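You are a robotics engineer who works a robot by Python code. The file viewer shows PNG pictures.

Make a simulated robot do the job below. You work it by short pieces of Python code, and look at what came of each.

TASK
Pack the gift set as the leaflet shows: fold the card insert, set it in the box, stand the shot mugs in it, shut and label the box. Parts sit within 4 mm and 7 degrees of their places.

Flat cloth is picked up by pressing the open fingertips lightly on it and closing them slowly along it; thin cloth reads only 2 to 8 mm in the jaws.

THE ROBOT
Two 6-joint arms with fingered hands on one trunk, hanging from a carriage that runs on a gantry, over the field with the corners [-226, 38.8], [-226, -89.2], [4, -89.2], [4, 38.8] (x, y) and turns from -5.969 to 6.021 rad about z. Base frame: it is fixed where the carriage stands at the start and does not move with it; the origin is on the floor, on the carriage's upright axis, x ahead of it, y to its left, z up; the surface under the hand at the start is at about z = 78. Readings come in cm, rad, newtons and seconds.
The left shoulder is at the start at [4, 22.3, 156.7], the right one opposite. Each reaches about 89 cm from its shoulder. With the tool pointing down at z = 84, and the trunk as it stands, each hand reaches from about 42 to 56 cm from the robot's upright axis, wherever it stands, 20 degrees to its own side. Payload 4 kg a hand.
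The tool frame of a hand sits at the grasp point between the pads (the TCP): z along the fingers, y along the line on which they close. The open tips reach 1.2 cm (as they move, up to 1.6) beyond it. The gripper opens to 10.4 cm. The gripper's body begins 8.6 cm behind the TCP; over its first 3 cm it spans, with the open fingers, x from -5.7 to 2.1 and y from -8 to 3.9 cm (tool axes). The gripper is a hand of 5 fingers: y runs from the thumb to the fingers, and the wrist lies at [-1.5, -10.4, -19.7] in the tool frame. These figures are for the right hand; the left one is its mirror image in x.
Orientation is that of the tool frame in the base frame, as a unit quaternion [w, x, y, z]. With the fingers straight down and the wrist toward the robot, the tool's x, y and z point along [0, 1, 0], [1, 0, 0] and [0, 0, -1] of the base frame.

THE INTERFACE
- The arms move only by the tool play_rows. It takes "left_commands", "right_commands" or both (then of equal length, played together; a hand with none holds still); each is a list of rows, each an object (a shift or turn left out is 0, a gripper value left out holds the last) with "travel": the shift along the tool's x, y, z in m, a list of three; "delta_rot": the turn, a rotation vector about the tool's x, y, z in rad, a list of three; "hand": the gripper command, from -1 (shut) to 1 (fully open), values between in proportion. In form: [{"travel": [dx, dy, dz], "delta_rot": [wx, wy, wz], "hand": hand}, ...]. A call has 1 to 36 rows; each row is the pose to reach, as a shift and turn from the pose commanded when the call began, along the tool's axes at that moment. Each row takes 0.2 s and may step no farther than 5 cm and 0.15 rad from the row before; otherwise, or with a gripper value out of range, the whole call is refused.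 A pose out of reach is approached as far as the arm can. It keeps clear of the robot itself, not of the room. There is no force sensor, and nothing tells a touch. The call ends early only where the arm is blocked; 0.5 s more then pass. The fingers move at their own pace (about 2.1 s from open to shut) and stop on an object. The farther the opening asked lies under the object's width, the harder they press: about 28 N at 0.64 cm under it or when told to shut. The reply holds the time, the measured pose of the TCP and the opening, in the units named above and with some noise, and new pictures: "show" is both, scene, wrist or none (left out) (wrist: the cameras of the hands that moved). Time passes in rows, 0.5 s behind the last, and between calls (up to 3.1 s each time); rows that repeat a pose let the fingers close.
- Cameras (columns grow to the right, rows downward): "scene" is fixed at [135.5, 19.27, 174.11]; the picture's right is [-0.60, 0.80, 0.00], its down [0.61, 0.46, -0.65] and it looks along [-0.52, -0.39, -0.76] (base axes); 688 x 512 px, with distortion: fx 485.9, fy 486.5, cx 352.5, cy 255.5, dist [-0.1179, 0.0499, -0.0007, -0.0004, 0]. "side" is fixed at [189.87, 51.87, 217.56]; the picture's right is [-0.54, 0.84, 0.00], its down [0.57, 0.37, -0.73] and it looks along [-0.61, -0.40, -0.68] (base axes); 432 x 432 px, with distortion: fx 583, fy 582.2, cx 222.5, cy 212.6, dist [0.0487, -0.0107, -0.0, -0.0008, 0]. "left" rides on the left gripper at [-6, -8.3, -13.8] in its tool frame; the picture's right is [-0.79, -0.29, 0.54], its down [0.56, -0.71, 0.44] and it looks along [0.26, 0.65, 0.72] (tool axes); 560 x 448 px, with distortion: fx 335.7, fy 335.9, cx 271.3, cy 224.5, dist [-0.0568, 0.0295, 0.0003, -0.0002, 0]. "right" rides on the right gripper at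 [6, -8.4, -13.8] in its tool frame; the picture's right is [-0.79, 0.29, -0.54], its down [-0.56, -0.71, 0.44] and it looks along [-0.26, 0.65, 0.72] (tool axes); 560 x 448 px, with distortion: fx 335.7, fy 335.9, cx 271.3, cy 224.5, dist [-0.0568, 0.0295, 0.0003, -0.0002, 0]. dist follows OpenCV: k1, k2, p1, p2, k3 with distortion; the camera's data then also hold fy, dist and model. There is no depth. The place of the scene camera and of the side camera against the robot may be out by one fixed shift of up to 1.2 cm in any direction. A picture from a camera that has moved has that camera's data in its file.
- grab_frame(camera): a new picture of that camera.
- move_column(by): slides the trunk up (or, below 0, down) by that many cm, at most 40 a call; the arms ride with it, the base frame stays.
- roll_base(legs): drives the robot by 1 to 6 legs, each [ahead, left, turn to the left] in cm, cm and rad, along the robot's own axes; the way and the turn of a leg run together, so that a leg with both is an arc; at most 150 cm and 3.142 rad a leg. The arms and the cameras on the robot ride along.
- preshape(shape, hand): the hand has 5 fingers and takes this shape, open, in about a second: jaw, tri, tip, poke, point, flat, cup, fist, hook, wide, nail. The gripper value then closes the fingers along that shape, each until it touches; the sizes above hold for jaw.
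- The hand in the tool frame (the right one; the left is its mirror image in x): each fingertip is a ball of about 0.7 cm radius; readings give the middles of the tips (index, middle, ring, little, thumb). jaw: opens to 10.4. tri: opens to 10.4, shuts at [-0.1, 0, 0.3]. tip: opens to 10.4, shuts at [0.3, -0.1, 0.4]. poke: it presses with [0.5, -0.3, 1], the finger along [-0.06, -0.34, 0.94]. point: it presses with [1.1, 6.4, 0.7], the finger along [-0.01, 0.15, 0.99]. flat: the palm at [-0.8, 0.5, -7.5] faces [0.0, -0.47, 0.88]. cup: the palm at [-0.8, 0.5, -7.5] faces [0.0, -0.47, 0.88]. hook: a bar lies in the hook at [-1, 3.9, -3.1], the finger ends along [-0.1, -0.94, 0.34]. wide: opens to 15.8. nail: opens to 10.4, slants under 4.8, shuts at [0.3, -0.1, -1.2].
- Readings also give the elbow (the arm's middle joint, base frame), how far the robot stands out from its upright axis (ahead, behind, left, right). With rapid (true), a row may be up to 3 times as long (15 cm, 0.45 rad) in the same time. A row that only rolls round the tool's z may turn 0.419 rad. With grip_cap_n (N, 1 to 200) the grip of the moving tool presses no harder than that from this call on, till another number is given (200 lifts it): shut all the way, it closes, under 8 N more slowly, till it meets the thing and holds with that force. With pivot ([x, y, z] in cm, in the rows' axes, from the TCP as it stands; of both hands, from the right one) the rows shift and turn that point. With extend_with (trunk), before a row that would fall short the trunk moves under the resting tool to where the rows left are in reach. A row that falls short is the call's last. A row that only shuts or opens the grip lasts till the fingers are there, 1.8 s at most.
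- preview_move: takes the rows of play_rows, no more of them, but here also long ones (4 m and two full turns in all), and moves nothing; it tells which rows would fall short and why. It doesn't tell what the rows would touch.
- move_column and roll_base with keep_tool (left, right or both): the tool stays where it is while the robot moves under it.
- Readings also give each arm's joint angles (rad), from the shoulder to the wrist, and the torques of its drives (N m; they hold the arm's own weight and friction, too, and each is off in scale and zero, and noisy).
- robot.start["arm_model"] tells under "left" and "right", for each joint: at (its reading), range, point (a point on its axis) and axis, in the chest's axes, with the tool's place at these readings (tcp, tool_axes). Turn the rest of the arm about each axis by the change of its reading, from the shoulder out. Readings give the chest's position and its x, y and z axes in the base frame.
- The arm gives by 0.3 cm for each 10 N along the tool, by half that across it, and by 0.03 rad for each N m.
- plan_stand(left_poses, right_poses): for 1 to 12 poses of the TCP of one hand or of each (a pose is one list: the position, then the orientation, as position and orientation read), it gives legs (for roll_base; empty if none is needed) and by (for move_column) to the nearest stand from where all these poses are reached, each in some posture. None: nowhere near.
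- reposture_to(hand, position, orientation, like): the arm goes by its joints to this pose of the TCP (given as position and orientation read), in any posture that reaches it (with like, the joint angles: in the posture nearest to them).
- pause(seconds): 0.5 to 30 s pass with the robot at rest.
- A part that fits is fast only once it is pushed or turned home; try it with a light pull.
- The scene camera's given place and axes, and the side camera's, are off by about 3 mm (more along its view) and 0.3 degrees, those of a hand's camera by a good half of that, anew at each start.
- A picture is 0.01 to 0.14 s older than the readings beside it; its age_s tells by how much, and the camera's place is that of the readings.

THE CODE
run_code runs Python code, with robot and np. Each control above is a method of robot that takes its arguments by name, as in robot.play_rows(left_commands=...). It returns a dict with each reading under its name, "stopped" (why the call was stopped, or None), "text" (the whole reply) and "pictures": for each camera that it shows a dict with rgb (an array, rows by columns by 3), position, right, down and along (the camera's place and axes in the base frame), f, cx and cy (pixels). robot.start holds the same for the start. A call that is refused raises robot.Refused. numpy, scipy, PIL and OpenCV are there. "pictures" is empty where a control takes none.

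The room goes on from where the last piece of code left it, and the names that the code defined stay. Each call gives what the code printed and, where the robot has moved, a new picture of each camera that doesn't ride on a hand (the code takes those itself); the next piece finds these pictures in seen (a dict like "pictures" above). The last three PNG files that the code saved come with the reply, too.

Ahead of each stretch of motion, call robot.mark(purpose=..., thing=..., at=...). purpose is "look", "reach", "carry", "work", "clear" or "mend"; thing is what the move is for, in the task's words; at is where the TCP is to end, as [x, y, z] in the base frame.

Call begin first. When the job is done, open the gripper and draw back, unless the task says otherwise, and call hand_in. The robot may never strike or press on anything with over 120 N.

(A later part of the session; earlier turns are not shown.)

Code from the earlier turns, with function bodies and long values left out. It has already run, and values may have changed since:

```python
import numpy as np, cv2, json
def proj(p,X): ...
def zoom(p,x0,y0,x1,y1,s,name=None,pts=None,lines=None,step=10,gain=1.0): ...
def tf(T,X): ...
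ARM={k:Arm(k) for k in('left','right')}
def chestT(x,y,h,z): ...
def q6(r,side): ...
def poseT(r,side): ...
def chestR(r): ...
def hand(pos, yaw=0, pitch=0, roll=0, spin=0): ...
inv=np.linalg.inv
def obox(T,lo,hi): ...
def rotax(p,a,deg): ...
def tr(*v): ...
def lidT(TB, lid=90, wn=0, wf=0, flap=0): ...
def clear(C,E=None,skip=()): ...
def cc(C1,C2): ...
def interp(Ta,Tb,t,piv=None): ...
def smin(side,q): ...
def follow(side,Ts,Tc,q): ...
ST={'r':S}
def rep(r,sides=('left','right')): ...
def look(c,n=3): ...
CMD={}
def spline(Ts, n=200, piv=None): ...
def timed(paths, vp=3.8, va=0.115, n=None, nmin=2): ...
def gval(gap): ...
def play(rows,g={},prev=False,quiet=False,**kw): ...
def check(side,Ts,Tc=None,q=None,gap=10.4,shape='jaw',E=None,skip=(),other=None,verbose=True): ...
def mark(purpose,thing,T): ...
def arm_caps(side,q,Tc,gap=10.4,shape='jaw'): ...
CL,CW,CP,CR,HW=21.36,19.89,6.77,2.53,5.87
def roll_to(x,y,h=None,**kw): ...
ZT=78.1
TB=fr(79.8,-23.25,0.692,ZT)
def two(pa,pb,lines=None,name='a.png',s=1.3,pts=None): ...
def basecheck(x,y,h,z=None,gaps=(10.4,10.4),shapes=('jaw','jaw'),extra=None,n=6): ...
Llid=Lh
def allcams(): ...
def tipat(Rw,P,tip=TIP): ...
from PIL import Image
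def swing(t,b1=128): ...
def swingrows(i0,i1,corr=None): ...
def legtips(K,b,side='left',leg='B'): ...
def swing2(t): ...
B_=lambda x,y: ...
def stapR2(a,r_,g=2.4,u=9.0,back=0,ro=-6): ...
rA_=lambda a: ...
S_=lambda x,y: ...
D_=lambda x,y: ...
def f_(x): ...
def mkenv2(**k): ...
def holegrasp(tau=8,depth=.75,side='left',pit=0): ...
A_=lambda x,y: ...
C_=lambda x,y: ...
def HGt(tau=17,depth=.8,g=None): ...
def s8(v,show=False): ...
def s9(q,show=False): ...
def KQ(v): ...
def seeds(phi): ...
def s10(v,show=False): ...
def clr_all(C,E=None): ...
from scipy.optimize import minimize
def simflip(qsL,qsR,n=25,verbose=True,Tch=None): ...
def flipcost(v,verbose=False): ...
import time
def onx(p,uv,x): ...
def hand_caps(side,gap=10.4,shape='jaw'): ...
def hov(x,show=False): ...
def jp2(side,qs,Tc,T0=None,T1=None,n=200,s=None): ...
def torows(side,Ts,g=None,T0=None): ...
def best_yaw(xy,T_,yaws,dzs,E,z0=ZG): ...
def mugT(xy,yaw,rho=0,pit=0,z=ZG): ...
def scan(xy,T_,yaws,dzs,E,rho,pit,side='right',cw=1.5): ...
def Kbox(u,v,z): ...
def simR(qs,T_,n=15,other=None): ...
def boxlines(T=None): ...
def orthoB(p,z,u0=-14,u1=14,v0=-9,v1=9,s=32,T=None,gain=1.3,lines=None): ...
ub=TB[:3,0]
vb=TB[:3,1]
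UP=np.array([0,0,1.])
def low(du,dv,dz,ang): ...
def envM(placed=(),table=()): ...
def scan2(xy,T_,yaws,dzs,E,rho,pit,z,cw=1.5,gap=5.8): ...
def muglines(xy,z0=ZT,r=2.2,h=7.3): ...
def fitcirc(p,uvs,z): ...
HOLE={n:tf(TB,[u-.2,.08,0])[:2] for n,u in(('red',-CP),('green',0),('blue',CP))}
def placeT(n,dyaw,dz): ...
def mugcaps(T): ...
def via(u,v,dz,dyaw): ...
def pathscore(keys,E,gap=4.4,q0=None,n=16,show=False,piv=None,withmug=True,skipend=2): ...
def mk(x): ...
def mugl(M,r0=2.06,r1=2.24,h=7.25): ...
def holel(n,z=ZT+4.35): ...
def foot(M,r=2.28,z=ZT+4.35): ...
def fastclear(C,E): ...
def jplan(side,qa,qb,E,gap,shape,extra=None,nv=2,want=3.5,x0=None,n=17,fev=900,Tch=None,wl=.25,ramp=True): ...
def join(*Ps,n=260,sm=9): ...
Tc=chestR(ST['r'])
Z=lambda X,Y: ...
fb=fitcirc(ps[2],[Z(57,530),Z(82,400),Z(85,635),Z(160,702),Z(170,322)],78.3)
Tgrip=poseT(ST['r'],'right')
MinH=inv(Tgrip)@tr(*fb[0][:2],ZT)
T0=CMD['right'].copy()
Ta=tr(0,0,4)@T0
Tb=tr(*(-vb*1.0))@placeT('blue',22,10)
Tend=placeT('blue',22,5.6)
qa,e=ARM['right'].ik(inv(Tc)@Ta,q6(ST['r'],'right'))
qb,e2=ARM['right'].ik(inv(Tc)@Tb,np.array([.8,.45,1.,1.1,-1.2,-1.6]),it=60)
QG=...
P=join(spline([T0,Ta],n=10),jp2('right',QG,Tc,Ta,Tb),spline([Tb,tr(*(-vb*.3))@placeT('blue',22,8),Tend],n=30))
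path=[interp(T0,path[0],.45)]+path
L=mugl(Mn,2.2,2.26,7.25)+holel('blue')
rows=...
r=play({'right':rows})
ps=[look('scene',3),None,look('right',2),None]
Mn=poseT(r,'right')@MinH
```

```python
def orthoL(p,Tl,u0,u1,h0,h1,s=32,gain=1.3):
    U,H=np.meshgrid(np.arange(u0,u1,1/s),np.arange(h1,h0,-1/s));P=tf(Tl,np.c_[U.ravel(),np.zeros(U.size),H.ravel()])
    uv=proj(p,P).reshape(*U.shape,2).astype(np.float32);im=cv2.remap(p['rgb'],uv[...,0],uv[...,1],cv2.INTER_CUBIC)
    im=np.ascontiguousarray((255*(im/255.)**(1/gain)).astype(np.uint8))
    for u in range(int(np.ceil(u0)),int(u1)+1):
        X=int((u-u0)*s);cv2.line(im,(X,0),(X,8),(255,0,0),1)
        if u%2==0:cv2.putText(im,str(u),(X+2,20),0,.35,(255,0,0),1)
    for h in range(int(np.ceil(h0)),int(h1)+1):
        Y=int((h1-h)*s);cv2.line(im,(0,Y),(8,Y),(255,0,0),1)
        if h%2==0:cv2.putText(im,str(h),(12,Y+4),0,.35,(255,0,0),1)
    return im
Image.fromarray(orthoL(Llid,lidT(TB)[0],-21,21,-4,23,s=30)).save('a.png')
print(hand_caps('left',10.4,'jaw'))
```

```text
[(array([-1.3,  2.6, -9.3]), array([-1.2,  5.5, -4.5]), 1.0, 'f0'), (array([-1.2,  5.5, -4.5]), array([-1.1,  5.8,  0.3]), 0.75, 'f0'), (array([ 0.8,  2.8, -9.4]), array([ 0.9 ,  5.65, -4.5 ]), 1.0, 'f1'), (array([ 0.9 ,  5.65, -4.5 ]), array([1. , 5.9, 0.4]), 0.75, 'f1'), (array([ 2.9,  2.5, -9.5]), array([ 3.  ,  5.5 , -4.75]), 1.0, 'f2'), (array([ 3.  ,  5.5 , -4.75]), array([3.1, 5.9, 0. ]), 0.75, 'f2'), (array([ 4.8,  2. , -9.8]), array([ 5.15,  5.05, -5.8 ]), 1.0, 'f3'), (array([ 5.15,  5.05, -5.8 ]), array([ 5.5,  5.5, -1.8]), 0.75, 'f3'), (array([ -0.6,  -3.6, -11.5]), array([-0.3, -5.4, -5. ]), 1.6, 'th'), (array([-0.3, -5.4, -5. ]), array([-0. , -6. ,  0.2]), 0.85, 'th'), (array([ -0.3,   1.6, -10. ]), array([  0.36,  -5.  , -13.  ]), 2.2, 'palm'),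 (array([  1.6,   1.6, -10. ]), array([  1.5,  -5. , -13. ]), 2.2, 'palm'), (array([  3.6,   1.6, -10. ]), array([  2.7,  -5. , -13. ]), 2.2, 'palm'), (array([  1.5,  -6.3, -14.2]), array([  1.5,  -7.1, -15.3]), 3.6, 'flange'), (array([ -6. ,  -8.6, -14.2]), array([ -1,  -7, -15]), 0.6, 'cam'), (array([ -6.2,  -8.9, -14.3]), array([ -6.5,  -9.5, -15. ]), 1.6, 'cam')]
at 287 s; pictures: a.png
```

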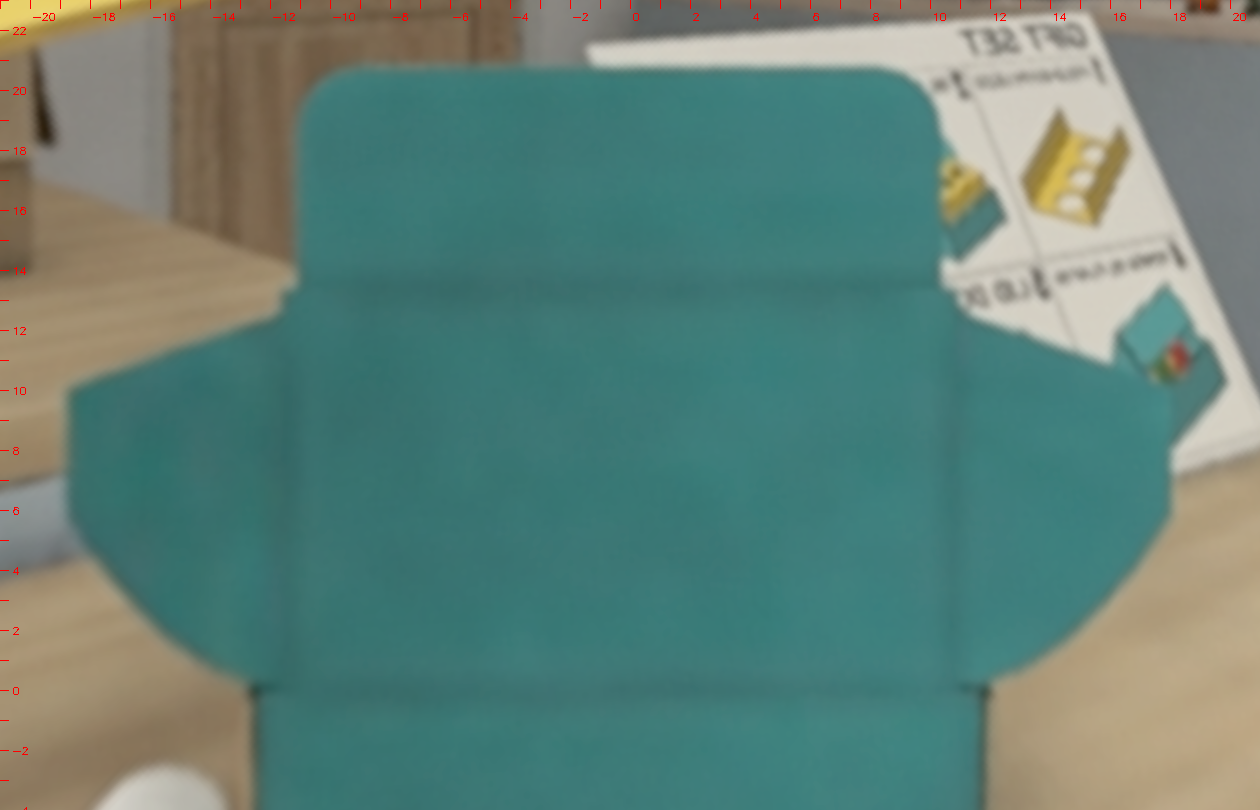

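```python
def Rz(d):return rotax([0,0,0],[0,0,1],d)
def Rx(d):return rotax([0,0,0],[1,0,0],d)
def Ry(d):return rotax([0,0,0],[0,1,0],d)
LT=np.array([[-1.1,5.8,.3],[1,5.9,.4],[3.1,5.9,0],[5.5,5.5,-1.8]]);PT=np.array([1.1,6.3,0.])
HS=np.eye(4);HS[:3,:3]=np.array([[0,0,-1],[1,0,0],[0,-1,0]]).T
def wingpt(s,a,r_,h,off=.83):
    a=np.radians(a);w=np.array([s*np.cos(a),-np.sin(a),0]);o=np.array([s*np.sin(a),np.cos(a),0]);return np.array([s*11.28,0,h])+r_*w+off*o,o
def Lwing(a,th=90,psi=30,beta=15,h=9.3,off=.83,r0=5.6,dpsi=0,follow=1.):
    R_=Rx(beta-(1-follow)*(90-th))@Rz(-(psi-dpsi*(1-a/96)))@HS;r_=r0-.72*np.radians(a-dpsi*a/96)
    P,o=wingpt(1,a,r_,h,off);T=tipat(R_[:3,:3],P,LT[0]);d=(tf(T,LT[:3])-P)@o;T=tr(*(o*-d.min()))@T
    return lidT(TB,th)[0]@T
def Rwing(a,th=90,yaw=0,pitch=30,h=8.8,off=.83,r0=5.6,roll=0):
    P,o=wingpt(-1,a,r0-.72*np.radians(a),h,off);return tipat(hand([0,0,0],yaw=yaw,pitch=pitch,roll=roll)[:3,:3],tf(lidT(TB,th)[0],P),PT)
def flappt(th,ph,r_,u,off=.83):
    Tp=lidT(TB,th,0,0,ph)[3];return tf(Tp,[u,off,13.5+r_]),Tp[:3,1]
def Lflap(th,ph,r_,pitch,u=0,yaw=-50.4,off=.83):
    P,o=flappt(th,ph,r_,u,off);T=tipat(hand([0,0,0],yaw=yaw,pitch=pitch)[:3,:3],P,LT[1]);d=(tf(T,LT[:3])-P)@o;return tr(*(o*-d.min()))@T
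def envC(th,wn,wf,ph):
    E=mkenv2(lid=th,wn=wn,wf=wf,flap=ph,mugs=False);E['mugs']=obox(TB,[-9.2,-2.3,0],[9,2.3,7.55]);return E
print(tf(inv(TB),tf(Lwing(96),[1.5,-10.4,-19.7])),tf(inv(TB),tf(Lwing(96,55),[1.5,-10.4,-19.7])),tf(inv(lidT(TB)[0]),tf(Lwing(96),np.r_[LT,[[0,-6,.2]]])))
LW=[(-4,90),(30,90),(60,90),(96,90),(96,72),(96,55)]
LF=[(55,0,6,45),(50,30,5.6,35),(45,60,5.2,15),(35,90,4.7,0),(26,108,4.3,-10)]
def ev(side,Ts,T_,seed,caps=None):
    q,e=ARM[side].ik(inv(T_)@Ts[0],seed,it=60)
    if e>.15:return -1,None
    Q=follow(side,Ts,T_,q)
    if Q is None:return -1,None
    return min(min(ARM[side].margin(v) for v in Q)/.25,min(smin(side,v) for v in Q)/4.5),Q
res=[];t0=time.time()
for y in(-12,-20,-28,-36):
  for h in(0,-12,-24,-36):
    for z in(118,124,130,136):
      T_=chestT(3.8,y,np.radians(h),z)
      a=max([(ev('left',[Lwing(a_,th,psi,beta) for a_,th in LW],T_,np.array([.7,.2,1,1.2,-.5,-1.2]))[0],psi,beta) for psi in(28,38) for beta in(10,25)])
      if a[0]<.3:continue
      b=max([(ev('right',[Rwing(a_,th,yw,pt) for a_,th in LW],T_,np.array([.3,.1,1.5,0,-.8,0]))[0],yw,pt) for yw in(-20,0,20) for pt in(25,40)])
      c=max([(ev('left',[Lflap(th,ph,r_,p,u) for th,ph,r_,p in LF],T_,np.array([.7,.2,1,0,-.8,.5]))[0],u) for u in(-5,3)])
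      res.append((round(min(a[0],b[0],c[0]),2),y,h,z,np.round(a,2).tolist(),np.round(b,2).tolist(),np.round(c,2).tolist()))
print(time.time()-t0)
for x in sorted(res,reverse=True)[:25]:print(x)
```

```text
[ 7.62 27.67 21.64] [ 7.62 16.25 31.13] [[11.65 -4.46  9.3 ]
 [11.69 -4.05  7.24]
 [11.89 -3.17  5.3 ]
 [12.44 -0.85  3.43]
 [ 1.48  1.61  9.79]]
16.598913431167603
(-1, -12, -12, 124, [0.86, 28.0, 10.0], [0.33, 20.0, 40.0], [-1, 3])
(-1, -12, -12, 118, [1.12, 28.0, 10.0], [0.1, 20.0, 40.0], [-1, 3])
(-1, -12, -24, 136, [0.53, 28.0, 10.0], [0.06, 20.0, 40.0], [-1, 3])
(-1, -12, -24, 130, [0.89, 28.0, 25.0], [-1, 20, 40], [0.42, -5.0])
(-1, -12, -24, 124, [1.29, 28.0, 25.0], [-1, 20, 40], [1.0, -5.0])
(-1, -12, -24, 118, [1.45, 28.0, 25.0], [-1, 20, 40], [0.97, -5.0])
(-1, -12, -36, 136, [0.81, 38.0, 25.0], [-1, 20, 40], [1.02, -5.0])
(-1, -12, -36, 130, [0.96, 38.0, 25.0], [-1, 20, 40], [1.33, -5.0])
(-1, -12, -36, 124, [1.07, 28.0, 25.0], [-1, 20, 40], [1.61, -5.0])
(-1, -12, -36, 118, [1.13, 28.0, 25.0], [-1, 20, 40], [1.52, -5.0])
(-1, -20, -12, 130, [0.59, 28.0, 10.0], [-1, 20, 40], [-1, 3])
(-1, -20, -12, 124, [0.97, 28.0, 10.0], [-1, 20, 40], [0.43, -5.0])
(-1, -20, -12, 118, [1.2, 28.0, 10.0], [-1, 20, 40], [0.59, -5.0])
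(-1, -20, -24, 136, [0.73, 28.0, 25.0], [-1, 20, 40], [0.92, -5.0])
(-1, -20, -24, 130, [1.16, 28.0, 25.0], [-1, 20, 40], [1.38, -5.0])
(-1, -20, -24, 124, [1.33, 28.0, 25.0], [-1, 20, 40], [1.46, -5.0])
(-1, -20, -24, 118, [1.48, 28.0, 25.0], [-1, 20, 40], [1.46, -5.0])
(-1, -20, -36, 136, [0.9, 38.0, 25.0], [-1, 20, 40], [0.79, -5.0])
(-1, -20, -36, 130, [0.94, 38.0, 25.0], [-1, 20, 40], [1.05, -5.0])
(-1, -20, -36, 124, [0.97, 38.0, 25.0], [-1, 20, 40], [1.3, -5.0])
(-1, -20, -36, 118, [0.55, 38.0, 25.0], [-1, 20, 40], [1.13, -5.0])
(-1, -28, -12, 124, [0.87, 28.0, 10.0], [-1, 20, 40], [1.07, -5.0])
(-1, -28, -12, 118, [1.11, 28.0, 10.0], [-1, 20, 40], [1.06, -5.0])
(-1, -28, -24, 136, [0.84, 28.0, 25.0], [-1, 20, 40], [0.98, -5.0])
(-1, -28, -24, 130, [1.04, 28.0, 25.0], [-1, 20, 40], [1.15, -5.0])
at 287 s; pictures: none, as the robot has not moved
```

```python
res=[];t0=time.time()
for y in(-4,-12,-20,-28):
  for h in(-10,-16,-22,-28):
    for z in(120,126,132):
      T_=chestT(3.8,y,np.radians(h),z)
      b=max([(ev('right',[Rwing(a_,th,y0+(y1-y0)*max(0,a_)/96,pt,roll=ro) for a_,th in LW],T_,np.array([.3,-.1,1.5,.3,-.8,-.5]))[0],y0,y1,pt,ro) for y0,y1 in((35,45),(38,60)) for pt in(30,50) for ro in(0,25)])
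      if b[0]<.2:continue
      a=max([(ev('left',[Lwing(a_,th,psi,beta) for a_,th in LW],T_,np.array([.7,.2,1,1.2,-.5,-1.2]))[0],psi,beta) for psi in(28,) for beta in(5,20)])
      c=max([(ev('left',[Lflap(th,ph,r_,p,u) for th,ph,r_,p in LF],T_,np.array([.7,.2,1,0,-.8,.5]))[0],u) for u in(-5,)])
      res.append((round(min(a[0],b[0],c[0]),2),y,h,z,np.round(a,2).tolist(),np.round(b,2).tolist(),np.round(c,2).tolist()))
print(time.time()-t0)
for x in sorted(res,reverse=True)[:25]:print(x)
print(tf(Rwing(0,90,35,40,roll=25),[-1.5,-10.4,-19.7]),tf(Rwing(0,90,35,40,roll=0),[-1.5,-10.4,-19.7]))
```

```text
12.809600830078125
(np.float64(0.54), -12, -22, 120, [1.53, 28.0, 20.0], [0.54, 35.0, 45.0, 50.0, 0.0], [0.84, -5.0])
(np.float64(0.36), -20, -10, 120, [0.96, 28.0, 5.0], [0.62, 38.0, 60.0, 50.0, 25.0], [0.36, -5.0])
(np.float64(0.26), -20, -16, 126, [1.11, 28.0, 20.0], [0.26, 35.0, 45.0, 50.0, 25.0], [0.89, -5.0])
(np.float64(0.2), -12, -22, 126, [1.31, 28.0, 20.0], [0.2, 35.0, 45.0, 30.0, 0.0], [0.58, -5.0])
(-1, -4, -10, 132, [-1, 28, 20], [0.39, 35.0, 45.0, 30.0, 0.0], [-1, -5])
(-1, -4, -10, 126, [-1, 28, 20], [1.2, 35.0, 45.0, 30.0, 0.0], [-1, -5])
(-1, -4, -10, 120, [-1, 28, 20], [1.53, 35.0, 45.0, 30.0, 0.0], [-1, -5])
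(-1, -4, -16, 126, [0.5, 28.0, 5.0], [0.7, 35.0, 45.0, 30.0, 0.0], [-1, -5])
(-1, -4, -16, 120, [0.97, 28.0, 5.0], [1.25, 35.0, 45.0, 30.0, 0.0], [-1, -5])
(-1, -4, -22, 120, [1.0, 28.0, 5.0], [0.69, 35.0, 45.0, 30.0, 0.0], [-1, -5])
(-1, -12, -10, 132, [-1, 28, 20], [1.18, 35.0, 45.0, 30.0, 0.0], [-1, -5])
(-1, -12, -10, 126, [0.44, 28.0, 5.0], [1.26, 35.0, 45.0, 30.0, 0.0], [-1, -5])
(-1, -12, -10, 120, [0.97, 28.0, 5.0], [1.42, 35.0, 45.0, 30.0, 25.0], [-1, -5])
(-1, -12, -16, 132, [0.34, 28.0, 5.0], [0.65, 35.0, 45.0, 30.0, 0.0], [-1, -5])
(-1, -12, -16, 126, [0.77, 28.0, 5.0], [0.7, 35.0, 45.0, 30.0, 0.0], [-1, -5])
(-1, -12, -16, 120, [1.0, 28.0, 5.0], [1.06, 35.0, 45.0, 30.0, 25.0], [-1, -5])
(-1, -20, -10, 132, [-1, 28, 20], [0.7, 35.0, 45.0, 30.0, 25.0], [-1, -5])
(-1, -20, -10, 126, [0.64, 28.0, 5.0], [0.69, 35.0, 45.0, 50.0, 25.0], [-1, -5])
[ 43.43 -46.11  98.02] [ 42.51 -44.8   99.53]
at 287 s; pictures: none, as the robot has not moved
```

```python
def softev(side,Ts,T_,seed):
    iT=inv(T_);q=seed;sc=[];Q=[]
    for T in Ts:
        q,e=ARM[side].ik(iT@T,q,it=30);Q.append(q);sc.append(min(ARM[side].margin(q)/.25,smin(side,q)/4.5)-e*.5)
    return min(sc),np.array(Q)
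def build(x):
    y,h,z,y0,y1,pt,ro,psi,beta,u,fy,fp=x;T_=chestT(3.8,y,np.radians(h),z)
    R_=[Rwing(a_,th,y0+(y1-y0)*max(0,a_)/96,pt,roll=ro) for a_,th in LW];L_=[Lwing(a_,th,psi,beta) for a_,th in LW]
    F_=[Lflap(th,ph,r_,p+fp*ph/108,u,fy) for th,ph,r_,p in LF];return T_,R_,L_,F_
def cst(x,show=False):
    T_,R_,L_,F_=build(x)
    b,QR=softev('right',R_,T_,np.array([.3,-.1,1.5,.3,-.8,-.5]));a,QL=softev('left',L_,T_,np.array([.7,.2,1,1.2,-.5,-1.2]));c,QF=softev('left',F_,T_,np.array([.9,0,.8,0,-.8,.5]))
    cr=min(clear([k for k in arm_caps('right',QR[i],T_,1,'point') if k[3] in('upper','elbow','fore','wristA','wristB','cam')],envC(LW[i][1],max(0,LW[i][0]),max(0,LW[i][0]),0))[0] for i in(0,3,5))
    pen=max(0,x[3]-36)*.05+max(0,27-x[7])*.1+max(0,-7-x[9])*.1+max(0,x[10]+30)*.03+max(0,x[11]-5)*.05+max(0,x[5]-45)*.02
    if show:print(x.round(1),a,b,c,cr);print(QR.round(2),QL.round(2),QF.round(2),sep='\n')
    return -min(a,b,c,cr[0]/4,1.2)+pen-.03*(min(a,1.3)+min(b,1.3)+min(c,1.3))
x0=np.array([-14,-16,122,35,45,35,10,28,10,-6,-40,0.])
f=minimize(cst,x0,method='Nelder-Mead',options=dict(maxfev=900,initial_simplex=np.vstack([x0,x0+np.diag([-4,-4,3,-5,8,-8,10,4,8,2,-8,5])])))
cst(f.x,True);xC=f.x
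```

```text
[-11.9 -20.5 125.1  36.   34.3  44.9  18.5  29.7   7.   -3.3 -47.    4.4] 0.8761717384108298 0.8405405510979035 0.8408181930839781 (5.2, 'elbow', 'printer')
[[ 0.28 -0.19  1.67  1.03 -1.15 -0.76]
 [ 0.36 -0.15  1.56  1.08 -1.11 -0.78]
 [ 0.43 -0.15  1.44  1.09 -1.07 -0.81]
 [ 0.5  -0.19  1.34  1.06 -1.03 -0.84]
 [ 0.58 -0.14  1.16  1.17 -0.99 -0.95]
 [ 0.66 -0.1   0.96  1.29 -0.96 -1.09]]
[[ 0.47  0.4   1.27  1.4  -0.6   0.54]
 [ 0.55  0.34  1.18  1.35 -0.6   0.51]
 [ 0.56  0.28  1.19  1.28 -0.58  0.54]
 [ 0.51  0.22  1.27  1.15 -0.57  0.63]
 [ 0.65  0.14  1.2   0.66 -0.83  0.93]
 [ 0.85  0.06  0.94  0.38 -1.01  1.01]]
[[ 0.51 -0.1   1.56  0.57 -0.78 -0.59]
 [ 0.62 -0.14  1.37  0.45 -0.83 -0.54]
 [ 0.79 -0.18  1.14  0.23 -1.05 -0.42]
 [ 0.93 -0.19  0.85  0.13 -1.12 -0.37]
 [ 1.07 -0.19  0.57  0.08 -1.12 -0.34]]
at 287 s; pictures: none, as the robot has not moved
```

```python
def cst2(x,show=False):
    x=x.copy();x[2]=129.03;return cst(x,show)
f=minimize(cst2,xC,method='Nelder-Mead',options=dict(maxfev=700,initial_simplex=np.vstack([xC,xC+np.diag([2,-3,3,-5,8,-8,10,4,8,-2,8,5])])))
cst2(f.x,True);xC2=f.x.copy();xC2[2]=129.03
```

```text
[-12.3 -20.8 129.   35.3  33.   43.7  14.7  28.8   9.6  -4.3 -44.8   5. ] 0.8086923302186438 0.8089373645800666 0.8087055025084842 (7.8, 'elbow', 'printer')
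[[ 0.26 -0.2   1.58  1.04 -1.1  -0.91]
 [ 0.35 -0.16  1.47  1.09 -1.06 -0.93]
 [ 0.42 -0.16  1.36  1.1  -1.02 -0.96]
 [ 0.49 -0.2   1.25  1.08 -0.97 -0.99]
 [ 0.58 -0.15  1.06  1.2  -0.93 -1.11]
 [ 0.69 -0.11  0.8   1.35 -0.9  -1.29]]
[[ 0.47  0.39  1.19  1.42 -0.58  0.46]
 [ 0.55  0.33  1.1   1.39 -0.58  0.42]
 [ 0.56  0.28  1.1   1.31 -0.56  0.45]
 [ 0.51  0.22  1.2   1.18 -0.54  0.55]
 [ 0.64  0.13  1.11  0.64 -0.78  0.9 ]
 [ 0.86  0.06  0.83  0.36 -0.94  0.99]]
[[ 0.45 -0.13  1.53  0.56 -0.68 -0.62]
 [ 0.56 -0.16  1.34  0.42 -0.73 -0.56]
 [ 0.73 -0.19  1.12  0.18 -0.95 -0.4 ]
 [ 0.87 -0.2   0.84  0.09 -1.03 -0.33]
 [ 1.02 -0.2   0.54  0.05 -1.03 -0.29]]
at 287 s; pictures: none, as the robot has not moved
```

```python
TS=chestT(3.75,-12.3,np.radians(-20.8),129.03)
RW=dict(yaw=35,pitch=44,roll=15)
Twait=Rwing(-32,90,h=11.5,**RW);print(tf(inv(TB),tf(Twait,PT)),Twait[:3,3])
Ec=envC(91.5,0,0,0)
for seq in([(-22.1,34.6),(-17,34.6),(-12.3,34.6),(-12.3,20),(-12.3,5),(-12.3,-10),(-12.3,-20.8)],[(-22.1,34.6),(-22.1,20),(-22.1,5),(-17,5),(-12.3,5),(-12.3,-20.8)]):
    q=np.array([0,.6,2,1,-1.2,-.5])
    for y,h in seq:
        T_=chestT(3.75,y,np.radians(h),129.03);q,e=ARM['right'].ik(inv(T_)@Twait,q,it=60)
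        print(y,h,q.round(2),round(e,2),round(smin('right',q),1),clear(arm_caps('right',q,T_,1,'point'),Ec)[:2])
```

```text
[-15.93  10.78  19.77] [ 56.9  -27.65  93.36]
-22.1 34.6 [-0.64  0.51  2.12 -0.27 -0.07  0.96] 7.03 0.2 [(-2.1, 'elbow', 'roll'), (4.0, 'fc', 'wingN2')]
-17 34.6 [-0.95  1.25  1.91 -1.61 -0.73  2.97] 0.0 4.1 [(-5.1, 'elbow', 'roll'), (0.8, 'elbow', 'post')]
-12.3 34.6 [-1.12  1.38  1.87 -1.6  -0.96  3.  ] 11.06 2.3 [(-0.4, 'elbow', 'roll'), (3.5, 'fc', 'wingN2')]
-12.3 20 [-0.5   1.06  1.87 -2.28 -0.18  3.  ] 9.83 2.8 [(-2.9, 'elbow', 'roll'), (3.4, 'f0', 'wingN1')]
-12.3 5 [-0.1   0.38  1.66 -1.47  0.55  2.06] 0.0 4.7 [(2.8, 'f0', 'wingN1'), (2.9, 'f0', 'wingN0')]
-12.3 -10 [ 0.13  0.06  1.48 -1.75  0.85  2.02] 0.0 6.7 [(2.8, 'f0', 'wingN1'), (2.9, 'f0', 'wingN0')]
-12.3 -20.8 [ 0.24 -0.14  1.32 -1.89  0.99  1.93] 0.0 7.5 [(2.8, 'f0', 'wingN1'), (2.9, 'f0', 'wingN0')]
-22.1 34.6 [-0.64  0.51  2.12 -0.27 -0.07  0.96] 7.03 0.2 [(-2.1, 'elbow', 'roll'), (4.0, 'fc', 'wingN2')]
-22.1 20 [-0.3   0.45  1.84 -1.64  0.21  2.32] 0.0 1.6 [(1.8, 'elbow', 'roll'), (2.8, 'f0', 'wingN1')]
-22.1 5 [-0.06  0.11  1.7  -1.85  0.59  2.2 ] 0.0 4.5 [(2.8, 'f0', 'wingN1'), (2.9, 'f0', 'wingN0')]
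-17 5 [-0.07  0.25  1.68 -1.66  0.57  2.15] 0.0 4.5 [(2.8, 'f0', 'wingN1'), (2.9, 'f0', 'wingN0')]
-12.3 5 [-0.1   0.38  1.66 -1.47  0.55  2.06] 0.0 4.7 [(2.8, 'f0', 'wingN1'), (2.9, 'f0', 'wingN0')]
-12.3 -20.8 [ 0.24 -0.14  1.32 -1.89  0.99  1.93] 0.0 7.5 [(2.8, 'f0', 'wingN1'), (2.9, 'f0', 'wingN0')]
at 287 s; pictures: none, as the robot has not moved
```

```python
Tc=chestR(ST['r']);qL=q6(ST['r'],'left');qR=q6(ST['r'],'right')
Tlow=tr(*(ub*.12-UP*.25))@CMD['right']
Tup=tr(*(UP*5-vb*1.2))@Tlow;qa,e=ARM['right'].ik(inv(Tc)@Tup,qR)
qRw=np.array([.25,-.02,1.95,1.0,-1.1,-.95]);qLw=np.array([.15,.36,1.72,1.55,-.6,.42])
Em=envM(('red','green','blue'))
def sweep(qL,qR,shR='point'):
    out=[]
    for y,h in[(-22.1+9.8*t,34.6) for t in np.linspace(0,1,3)]+[(-12.3,h) for h in np.linspace(34.6,-20.8,12)]:
        T_=chestT(3.75,y,np.radians(h),129.03);A=arm_caps('left',qL,T_,10.4);B=arm_caps('right',qR,T_,6,shR)
        out+=[clear(A,Em)[0]+('L',round(h)),clear(B,Em)[0]+('R',round(h))]
    print(sorted(out)[:4],cc(A,B),(T_@ARM['left'].fk(qL))[:3,3],(T_@ARM['right'].fk(qR))[:3,3],(Tc@ARM['left'].fk(qL))[:3,3],(Tc@ARM['right'].fk(qR))[:3,3])
sweep(qL,qRw);sweep(qLw,qRw)
QG=jplan('right',qa,qRw,Em,5.6,'tri',x0=[[.05,.25,.3,0,.1,0],[.1,.2,.2,0,.05,0]],fev=500)
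```

```text
[(2.6, 'fc', 'flap', 'R', -1), (3.1, 'wristB', 'table', 'L', -21), (3.5, 'wristB', 'table', 'L', -16), (3.9, 'fc', 'flap', 'R', 4)] (20.4, 'f0', 'f0') [ 51.64 -19.45  92.37] [ 55.68 -40.78 101.75] [36.74 13.25 92.37] [ 56.61   4.48 101.74]
[(2.6, 'fc', 'flap', 'R', -1), (2.9, 'f1', 'flap', 'L', -21), (3.9, 'fc', 'flap', 'R', 4), (4.2, 'f0', 'flap', 'R', -6)] (22.2, 'th', 'f0') [ 67.25 -14.28 100.1 ] [ 55.68 -40.78 101.75] [ 41.34  29.04 100.1 ] [ 56.61   4.48 101.74]
cost 5.062300314968247 [ 0.08  0.27  0.25 -0.03  0.1  -0.    0.08  0.21  0.22 -0.    0.07 -0.01]
[ 6. -1. 11.] [ 0.8  0.5  0.9  1.  -1.2 -1.7] 5.5 (1.3, 'f0', 'lid')
[ 8. -3. 17.] [ 0.7  0.5  1.1  1.  -1.2 -1.6] 6.6 (3.5, 'f0', 'lid')
[ 9. -4. 22.] [ 0.7  0.5  1.2  1.  -1.1 -1.6] 7.4 (4.0, 'palm', 'flap')
[ 9. -4. 26.] [ 0.7  0.5  1.3  1.  -1.1 -1.6] 7.9 (3.9, 'f0', 'flap')
[10. -3. 30.] [ 0.7  0.6  1.4  1.  -1.1 -1.5] 8.1 (4.0, 'f0', 'flap')
[ 9. -1. 32.] [ 0.7  0.6  1.5  1.  -1.1 -1.5] 8.2 (4.8, 'f0', 'flap')
[ 9.  1. 34.] [ 0.7  0.6  1.6  1.  -1.1 -1.4] 8.2 (4.5, 'f0', 'flap')
[ 9.  4. 35.] [ 0.6  0.5  1.6  1.  -1.1 -1.4] 8.1 (4.6, 'f0', 'flap')
[ 9.  8. 35.] [ 0.6  0.5  1.7  1.  -1.1 -1.3] 8.1 (4.1, 'th', 'flap')
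[ 8. 12. 34.] [ 0.6  0.4  1.8  1.  -1.1 -1.3] 8.0 (3.3, 'th', 'flap')
[ 7. 16. 33.] [ 0.5  0.4  1.8  1.  -1.1 -1.2] 7.9 (4.6, 'cam', 'flap')
[ 7. 19. 32.] [ 0.5  0.3  1.8  1.  -1.1 -1.2] 7.9 (6.2, 'wristB', 'flap')
[ 6. 22. 31.] [ 0.4  0.3  1.9  1.  -1.1 -1.1] 7.8 (5.1, 'wristB', 'flap')
[ 5. 26. 29.] [ 0.4  0.2  1.9  1.  -1.1 -1.1] 7.8 (4.7, 'wristB', 'flap')
[ 3. 29. 27.] [ 0.4  0.1  1.9  1.  -1.1 -1. ] 7.8 (5.3, 'wristB', 'flap')
[ 2. 33. 26.] [ 0.3  0.1  1.9  1.  -1.1 -1. ] 7.8 (5.7, 'elbow', 'printer')
[-0. 36. 24.] [ 0.2 -0.   2.   1.  -1.1 -1. ] 7.9 (5.1, 'elbow', 'printer')
rows 17.8115064112886
at 287 s; pictures: none, as the robot has not moved
```

```python
qRw=np.array([.17,.08,2.07,1.0,-1.1,-.95]);qLw=np.array([.04,.36,1.82,1.55,-.6,.42]);sweep(qLw,qRw)
QG[-1]=qRw;QG[2]+=np.array([-.02,.03,.03,0,0,0])
P=join(spline([Tlow,tr(0,0,2.5)@Tlow,Tup],n=30),jp2('right',QG,Tc,Tup))
PL=jp2('left',[qL,qLw],Tc,CMD['left'],n=len(P))
rows=timed({'right':P,'left':PL},vp=4.2,va=.13);n=len(rows['right']);print(n)
Q=check('right',rows['right'][2:],gap=5.4,shape='tri',E=envM(('red','green')));Q=check('left',rows['left'])
r=play({'right':[Tlow]},quiet=True)
mark('clear','blue shot mug',rows['right'][-1])
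r=play({'right':[Tlow.copy()]},g={'right':gval(5.35)});print(r['right_fingertips'])
assert r['right_finger_gap']>4.9
r=play(rows,g={'right':gval(5.35),'left':1.0})
ps=[look('scene',5),look('side',5),None,None]
L=mugl(tr(*tf(TB,[-7.05,.08,.21])))[1:]+mugl(tr(*tf(TB,[-.28,.1,.21])),1.9,1.96,7.3)[1:]+mugl(tr(*tf(TB,[6.5,.12,.21])))[1:]
zoom(ps[0],312,222,398,340,9,'a.png',step=10,gain=1.3,lines=L)
Image.fromarray(np.vstack([orthoB(ps[k],7.5,s=30,lines=L) for k in(0,1)])).save('b.png')
```

```text
[(4.3, 'elbow', 'printer', 'R', 35), (4.4, 'elbow', 'printer', 'R', 35), (4.4, 'fc', 'flap', 'R', 4), (4.5, 'elbow', 'printer', 'R', 30)] (24.3, 'th', 'f0') [ 62.93 -14.45  98.6 ] [ 51.91 -43.25 101.46] [39.03 25.39 98.6 ] [ 56.5   -0.02 101.46]
19
right n 17 ikerr 0.02 margin 0.44 smin 6.1 maxstep 0.12 clear (2.6, 'f0', 'lid', 0) other None qend [ 0.17  0.08  2.07  1.   -1.1  -0.95]
left n 19 ikerr 0.01 margin 0.55 smin 4.3 maxstep 0.02 clear (10.7, 'elbow', 'table', 0) other None qend [ 0.04  0.36  1.82  1.55 -0.6   0.42]
t 289.2 stopped None base [3.77, -22.02, 0.604] chest [3.7, -22.14, 129.03]
right [84.38, -18.76, 84.43] [0.252, -0.091, 0.962, 0.053] gap 5.48 q [ 0.76  0.41  0.78  1.02 -1.1  -1.8 ]
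right meas-cmd [-0.05 -0.12  0.02] [ 0.18  0.11 -0.33]
[[0.92, 3.3, 0.42], [-1.0, 3.36, 0.43], [-2.58, -0.66, -5.57], [-4.19, -0.9, -6.27], [-0.06, -3.59, 0.3]]
t 293.5 stopped None base [3.77, -22.02, 0.604] chest [3.71, -22.14, 129.03]
right [56.45, 0.0, 101.45] [0.145, -0.009, 0.921, 0.361] gap 5.36 q [ 0.17  0.07  2.08  0.99 -1.1  -0.95]
left [38.98, 25.38, 98.62] [0.664, 0.258, 0.667, -0.217] gap 9.71 q [ 0.04  0.36  1.82  1.56 -0.6   0.41]
right meas-cmd [-0.05  0.02 -0.01] [-0.22 -0.14 -0.23]
left meas-cmd [-0.05 -0.01  0.02] [ 0.05 -0.02 -0.36]
at 296 s; pictures: scene, side, a.png, b.png
```

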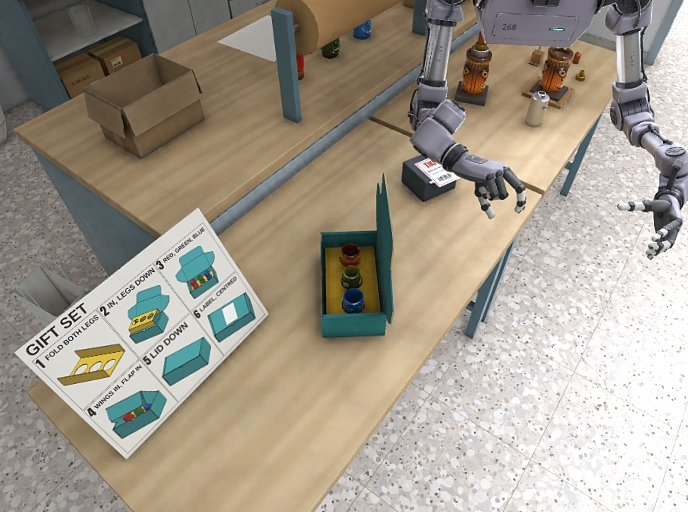

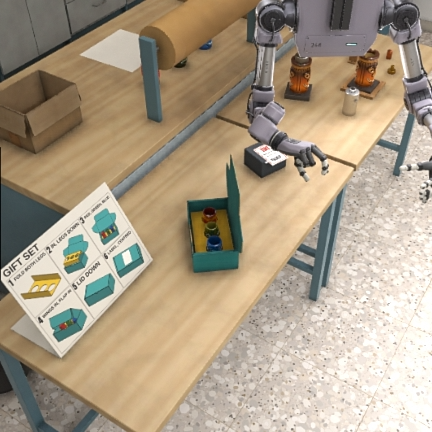

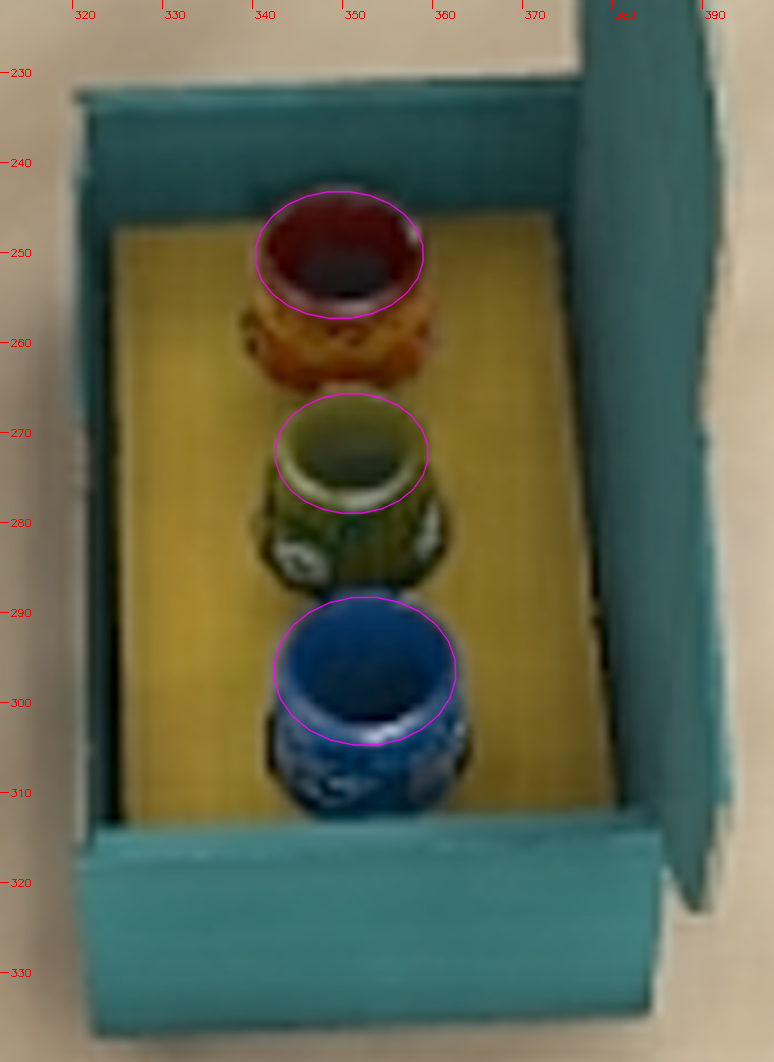

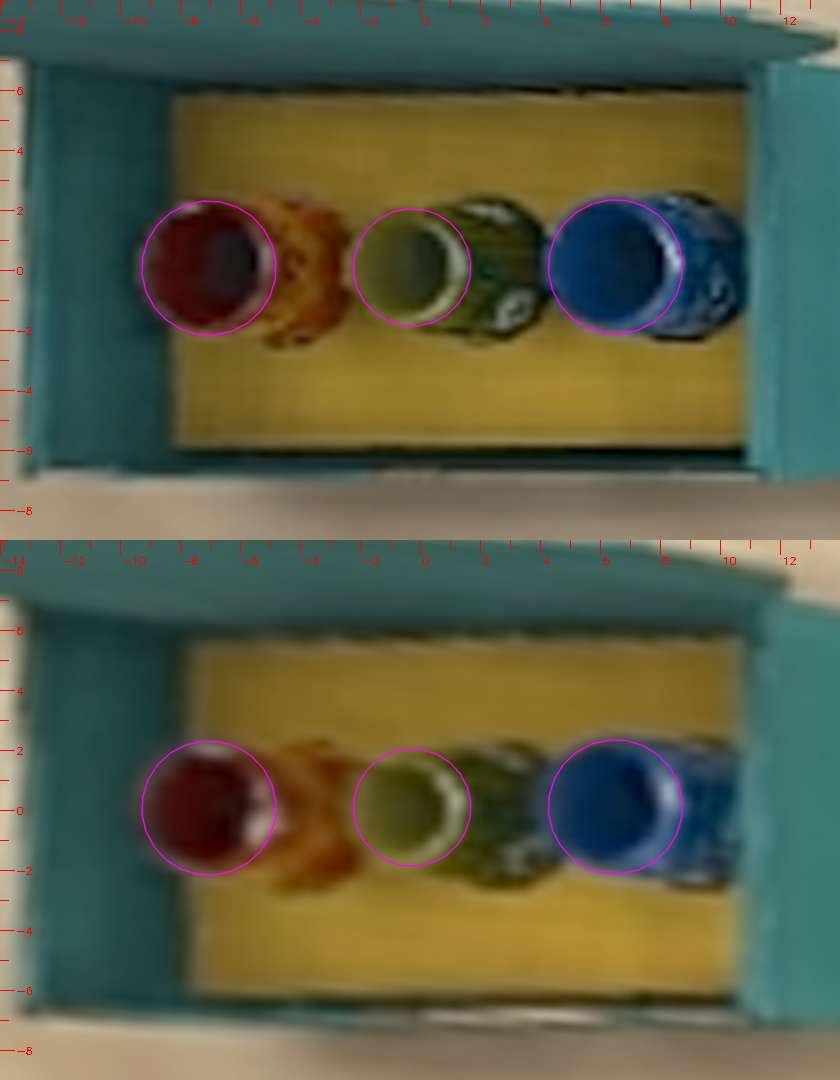

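```python
Tc=chestR(ST['r']);print(basecheck(3.75,-12.3,-20.8,gaps=(10.4,5.4),shapes=('jaw','tri'),n=10))
mark('reach','box wings',Rwing(-10,90,**RW))
r=roll_to(3.75,-12.3,-20.8);Tc=chestR(r)
r=rep(robot.preshape(shape='point',hand='right'));print(r['right_fingertips'],r['left_fingertips'])
ps=allcams()
def lidlines(th=90,wn=0,wf=0,ph=0,TBx=None):
    Tl,Tn,Tf,Tp=lidT(TB if TBx is None else TBx,th,wn,wf,ph);W=[(0,.2),(1.2,.35),(2.4,.85),(3.5,1.5),(5.5,3.6),(7.2,5.8),(7.2,10.05),(0,12.5)]
    return [tf(Tl,[[-11.28,0,0],[11.28,0,0],[11.28,0,13.5],[-11.28,0,13.5],[-11.28,0,0]]),tf(Tp,[[-10.7,0,13.5],[-10.7,0,19],[-9,0,20.7],[9,0,20.7],[10.7,0,19],[10.7,0,13.5]]),tf(Tn,[[-11.28-d,0,h] for d,h in W]),tf(Tf,[[11.28+d,0,h] for d,h in W])]
two(ps[3],ps[2],lidlines(91.7)+boxlines()[:1])
```

```text
[(3.0, 'th', 'wingN2', 'right', 16), (4.1, 'fc', 'flap', 'right', 15), (4.2, 'elbow', 'printer', 'right', 1)]
t 300.5 stopped None base [3.5, -11.78, -0.367] chest [3.74, -12.18, 129.0]
left [62.77, -14.63, 98.57] [0.487, 0.54, 0.469, -0.501] gap 9.71 q [ 0.04  0.36  1.82  1.56 -0.6   0.41]
right [51.71, -43.36, 101.4] [0.296, 0.425, 0.817, 0.254] gap 5.36 q [ 0.17  0.08  2.07  1.   -1.1  -0.95]
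t 302.4 stopped None base [3.5, -11.78, -0.369] chest [3.74, -12.2, 129.0]
left [62.76, -14.67, 98.57] [0.487, 0.54, 0.469, -0.501] gap 9.71 q [ 0.04  0.36  1.82  1.56 -0.6   0.41]
right [51.69, -43.4, 101.4] [0.296, 0.425, 0.817, 0.254] gap 0.0 q [ 0.17  0.08  2.07  1.   -1.09 -0.95]
[[1.15, 6.61, -0.24], [-1.03, -0.78, -5.57], [-2.6, -1.03, -5.64], [-4.19, -1.04, -6.01], [1.96, 3.17, -2.7]] [[-1.11, 5.67, 0.42], [1.0, 5.92, 0.41], [3.03, 5.95, -0.06], [5.5, 5.4, -1.82], [0.02, -6.02, 0.01]]
at 306 s; pictures: scene, side, a.png
```

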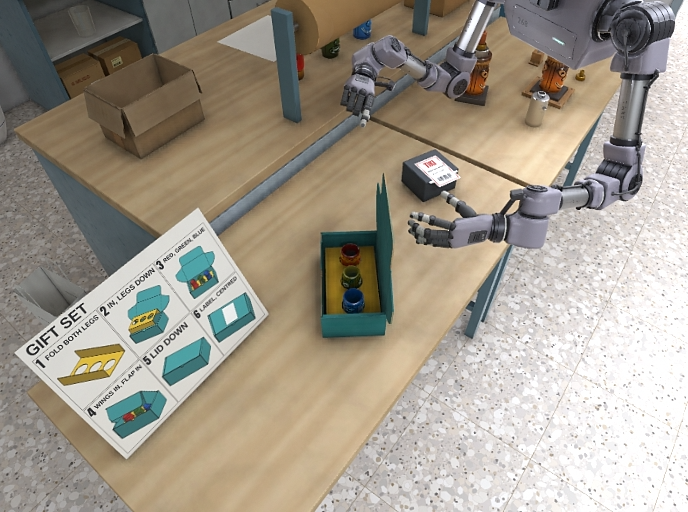

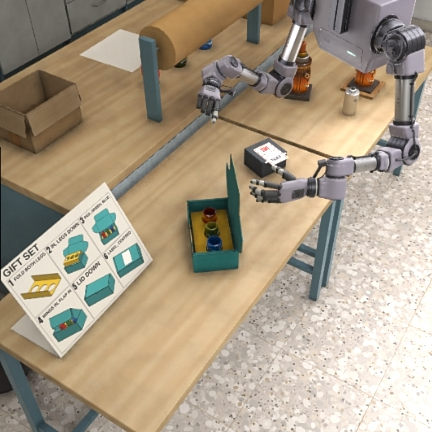

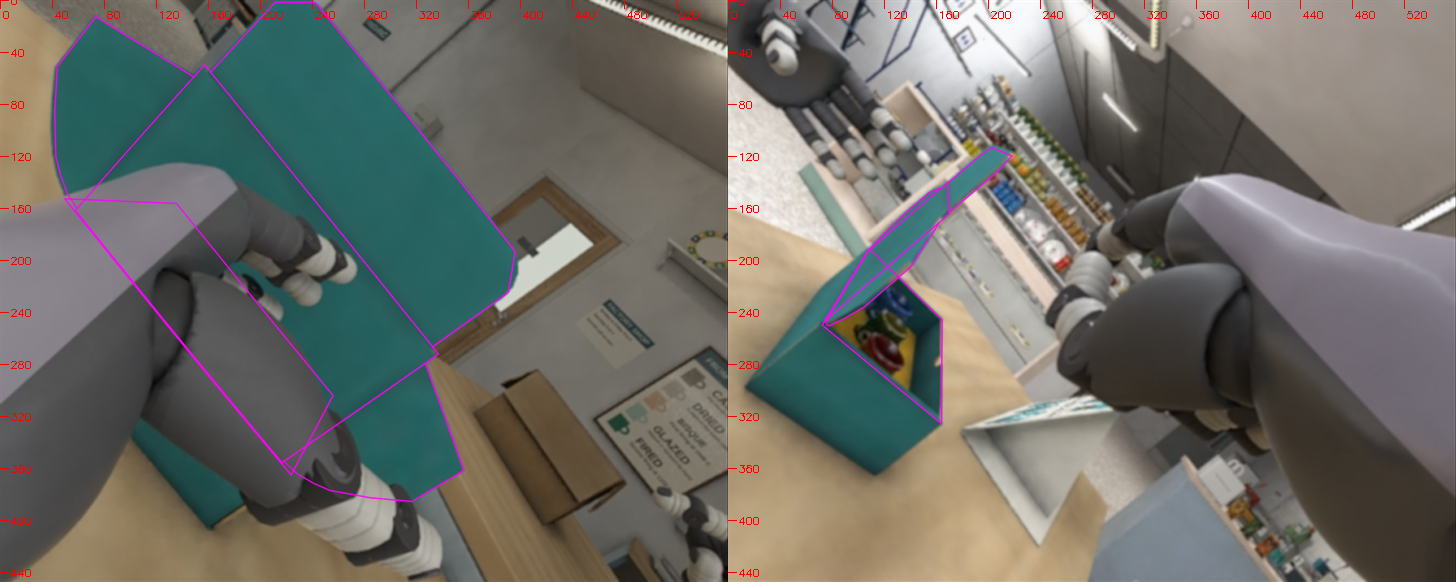

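```python
PT=np.array([1.12,6.45,-.1])
LWp=dict(psi=29,beta=10)
def TLw(a,th=90,**k):return Lwing(a,th,**{**LWp,**k})
def TRw(a,th=90,**k):return Rwing(a,th,**{**RW,**k})
qL=q6(ST['r'],'left');qR=q6(ST['r'],'right')
for a,th in[(-15,91.7),(0,91.5),(30,90),(60,90),(80,90),(97,90),(97,72),(96,62),(95,55),(94,48)]:
    E=envC(th,max(a,0),max(a,0),0);qL,e1=ARM['left'].ik(inv(Tc)@TLw(a,th),qL,it=60);qR,e2=ARM['right'].ik(inv(Tc)@TRw(a,th),qR,it=60)
    A=arm_caps('left',qL,Tc,10.4);B=arm_caps('right',qR,Tc,1,'point')
    print(a,th,qL.round(2),qR.round(2),round(e1+e2,2),round(smin('left',qL),1),round(smin('right',qR),1),'\n   L',[x for x in clr_all(A,E) if x[0]<1.3 and not x[2].endswith(('F0','F1'))],'\n   R',[x for x in clr_all(B,E) if x[0]<2 and not x[2].endswith(('N0','N1'))],cc(A,B))
```

```text
-15 91.7 [ 0.42  0.43  1.23  1.5  -0.57  0.43] [ 0.23 -0.23  1.61  1.02 -1.1  -0.92] 0.01 3.7 8.0 
   L [] 
   R [(1.3, 'f0', 'wingN2')] (22.2, 'th', 'f0')
0 91.5 [ 0.47  0.4   1.17  1.49 -0.58  0.41] [ 0.27 -0.2   1.57  1.05 -1.09 -0.92] 0.0 3.7 7.9 
   L [(-0.0, 'f0', 'wingF2'), (0.2, 'f1', 'wingF2'), (0.9, 'f2', 'wingF2')] 
   R [(-0.1, 'f0', 'wingN2')] (22.7, 'th', 'f0')
30 90 [ 0.54  0.34  1.11  1.38 -0.58  0.44] [ 0.36 -0.16  1.45  1.1  -1.07 -0.94] 0.0 3.7 7.5 
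   L [(-0.0, 'f0', 'wingF2'), (0.2, 'f1', 'wingF2'), (0.9, 'f2', 'wingF2')] 
   R [(0.0, 'f0', 'wingN2')] (21.4, 'th', 'f0')
60 90 [ 0.55  0.28  1.11  1.3  -0.57  0.48] [ 0.44 -0.16  1.32  1.13 -1.04 -0.98] 0.0 3.7 7.0 
   L [(-0.0, 'f0', 'wingF2'), (0.1, 'f1', 'wingF2'), (0.7, 'f2', 'wingF2'), (1.2, 'th', 'lid')] 
   R [(0.0, 'f0', 'wingN2')] (17.9, 'th', 'f0')
80 90 [ 0.53  0.25  1.15  1.23 -0.56  0.53] [ 0.49 -0.17  1.24  1.13 -1.01 -1.01] 0.0 3.8 6.7 
   L [(-0.0, 'f0', 'wingF2'), (0.1, 'f1', 'wingF2'), (0.4, 'f2', 'wingF2'), (0.6, 'th', 'lid')] 
   R [(0.0, 'f0', 'wingN2')] (15.0, 'th', 'f0')
97 90 [ 0.5   0.23  1.21  1.17 -0.55  0.58] [ 0.52 -0.19  1.19  1.13 -0.99 -1.03] 0.0 4.0 6.4 
   L [(-0.0, 'f0', 'wingF2'), (-0.0, 'f1', 'wingF2'), (0.1, 'f2', 'wingF2'), (0.5, 'th', 'lid'), (0.7, 'f3', 'lid'), (1.1, 'f2', 'lid')] 
   R [(0.0, 'f0', 'wingN2')] (12.6, 'th', 'f0')
97 72 [ 0.64  0.14  1.12  0.64 -0.79  0.91] [ 0.63 -0.14  0.97  1.25 -0.96 -1.16] 0.01 6.4 5.0 
   L [(-0.0, 'f0', 'wingF2'), (-0.0, 'f1', 'wingF2'), (0.1, 'f2', 'wingF2'), (0.5, 'th', 'lid'), (0.7, 'f3', 'lid'), (1.1, 'f2', 'lid')] 
   R [(0.0, 'f0', 'wingN2')] (12.6, 'th', 'f0')
96 62 [ 0.76  0.09  0.98  0.46 -0.9   0.97] [ 0.7  -0.11  0.81  1.34 -0.94 -1.27] 0.02 7.0 3.8 
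   L [(-0.0, 'f0', 'wingF2'), (-0.0, 'f1', 'wingF2'), (0.1, 'f2', 'wingF2'), (0.5, 'th', 'lid'), (0.8, 'f3', 'lid'), (1.2, 'f2', 'lid')] 
   R [(0.0, 'f0', 'wingN2')] (12.8, 'th', 'f0')
95 55 [ 0.86  0.07  0.82  0.36 -0.95  0.99] [ 0.77 -0.09  0.65  1.42 -0.93 -1.38] 0.01 6.2 2.5 
   L [(-0.0, 'f0', 'wingF2'), (-0.0, 'f1', 'wingF2'), (0.1, 'f2', 'wingF2'), (0.5, 'th', 'lid'), (0.8, 'f3', 'lid'), (1.1, 'f3', 'wallF')] 
   R [(0.0, 'f0', 'wingN2')] (12.9, 'th', 'f0')
94 48 [ 1.01  0.04  0.56  0.27 -0.94  1.  ] [ 0.83 -0.08  0.51  1.5  -0.93 -1.48] 0.28 3.7 1.2 
   L [(-0.0, 'f0', 'wingF2'), (0.0, 'f1', 'wingF2'), (0.1, 'f2', 'wingF2'), (0.5, 'th', 'lid'), (0.7, 'f3', 'wallF'), (0.8, 'f2', 'wallF'), (0.9, 'f3', 'lid')] 
   R [(0.2, 'f0', 'wingN2')] (13.2, 'th', 'f0')
at 306 s; pictures: none, as the robot has not moved
```

```python
def at_tip(T,tip,P): T=T.copy();T[:3,3]+=np.array(P)-tf(T,tip);return T
L0,R0=CMD['left'].copy(),CMD['right'].copy()
La=TLw(-24,91.7);Ra=TRw(-22,91.7)
print(tf(inv(TB),tf(L0,LT[0])),tf(inv(TB),tf(R0,PT)),tf(inv(TB),tf(La,LT[0])),tf(inv(TB),tf(Ra,PT)))
Lm=at_tip(interp(L0,La,.55),LT[0],tf(TB,[8,12.2,20]));Rm=at_tip(interp(R0,Ra,.6),PT,tf(TB,[-23.5,8.6,19.5]))
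PL=spline([L0,Lm,La,TLw(-8,91.7)],n=120,piv=LT[0]);PR=spline([R0,Rm,Ra,TRw(-8,91.7)],n=120,piv=PT)
r1=timed({'left':PL,'right':PR},vp=3.6)
angs=[(1,91.5),(11,91),(21,90.5),(31,90),(41,90),(50,90)]
rows={'left':r1['left']+[TLw(a,th) for a,th in angs],'right':r1['right']+[TRw(a,th) for a,th in angs]}
E=envC(91.7,0,0,0);print(len(r1['left']))
Q=check('left',r1['left'],E=E);Q=check('right',r1['right'],gap=1,shape='point',E=E)
print([clear(arm_caps('right',q,Tc,1,'point'),E)[0] for q in Q])
mark('work','box wings',TRw(97))
r=play(rows);print(r['right_fingertips'],r['left_fingertips'])
ps=allcams();L=lidlines(90,50,50)
two(ps[3],ps[2],L);zoom(ps[0],300,150,480,350,5,'b.png',step=20,lines=L,gain=1.2)
```

```text
[-3.76 13.25 21.89] [-29.52   3.82  27.37] [16.33 10.33 17.47] [-16.42  10.13  16.98]
9
left n 9 ikerr 0.01 margin 0.71 smin 3.7 maxstep 0.12 clear (0.8, 'f0', 'wingF1', 8) other None qend [ 0.45  0.42  1.2   1.5  -0.57  0.41]
right n 9 ikerr 0.00 margin 0.16 smin 7.6 maxstep 0.10 clear (0.7, 'f0', 'wingN2', 8) other None qend [ 0.25 -0.22  1.59  1.03 -1.1  -0.92]
[(6.8, 'wristB', 'roll'), (7.8, 'wristB', 'roll'), (8.3, 'f0', 'wingN2'), (6.1, 'f0', 'wingN2'), (4.2, 'f0', 'wingN2'), (2.6, 'f0', 'wingN2'), (2.3, 'f0', 'wingN2'), (1.5, 'f0', 'wingN2'), (0.7, 'f0', 'wingN2')]
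t 307.9 stopped None base [3.5, -11.78, -0.369] chest [3.72, -12.21, 129.0]
left [78.25, -5.95, 95.2] [0.493, 0.465, 0.586, -0.444] gap 9.71 q [ 0.34  0.45  1.35  1.49 -0.55  0.48]
right [54.33, -30.99, 91.3] [0.105, 0.463, 0.8, 0.367] gap 9.58 q [ 0.16 -0.2   1.75  1.01 -1.12 -0.94]
left meas-cmd [-5.02  5.53  0.08] [-1.62 -1.6  -0.89]
right meas-cmd [-7.72  1.65  0.82] [-4.21 -2.89 -1.11]
[[1.05, 6.31, -0.02], [-0.95, -0.8, -5.7], [-2.64, -1.01, -6.25], [-4.24, -1.1, -6.73], [1.8, 3.06, -2.69]] [[-1.11, 5.67, 0.42], [1.0, 5.92, 0.41], [3.03, 5.95, -0.06], [5.5, 5.4, -1.82], [0.02, -6.02, 0.01]]
at 311 s; pictures: scene, side, a.png, b.png
```

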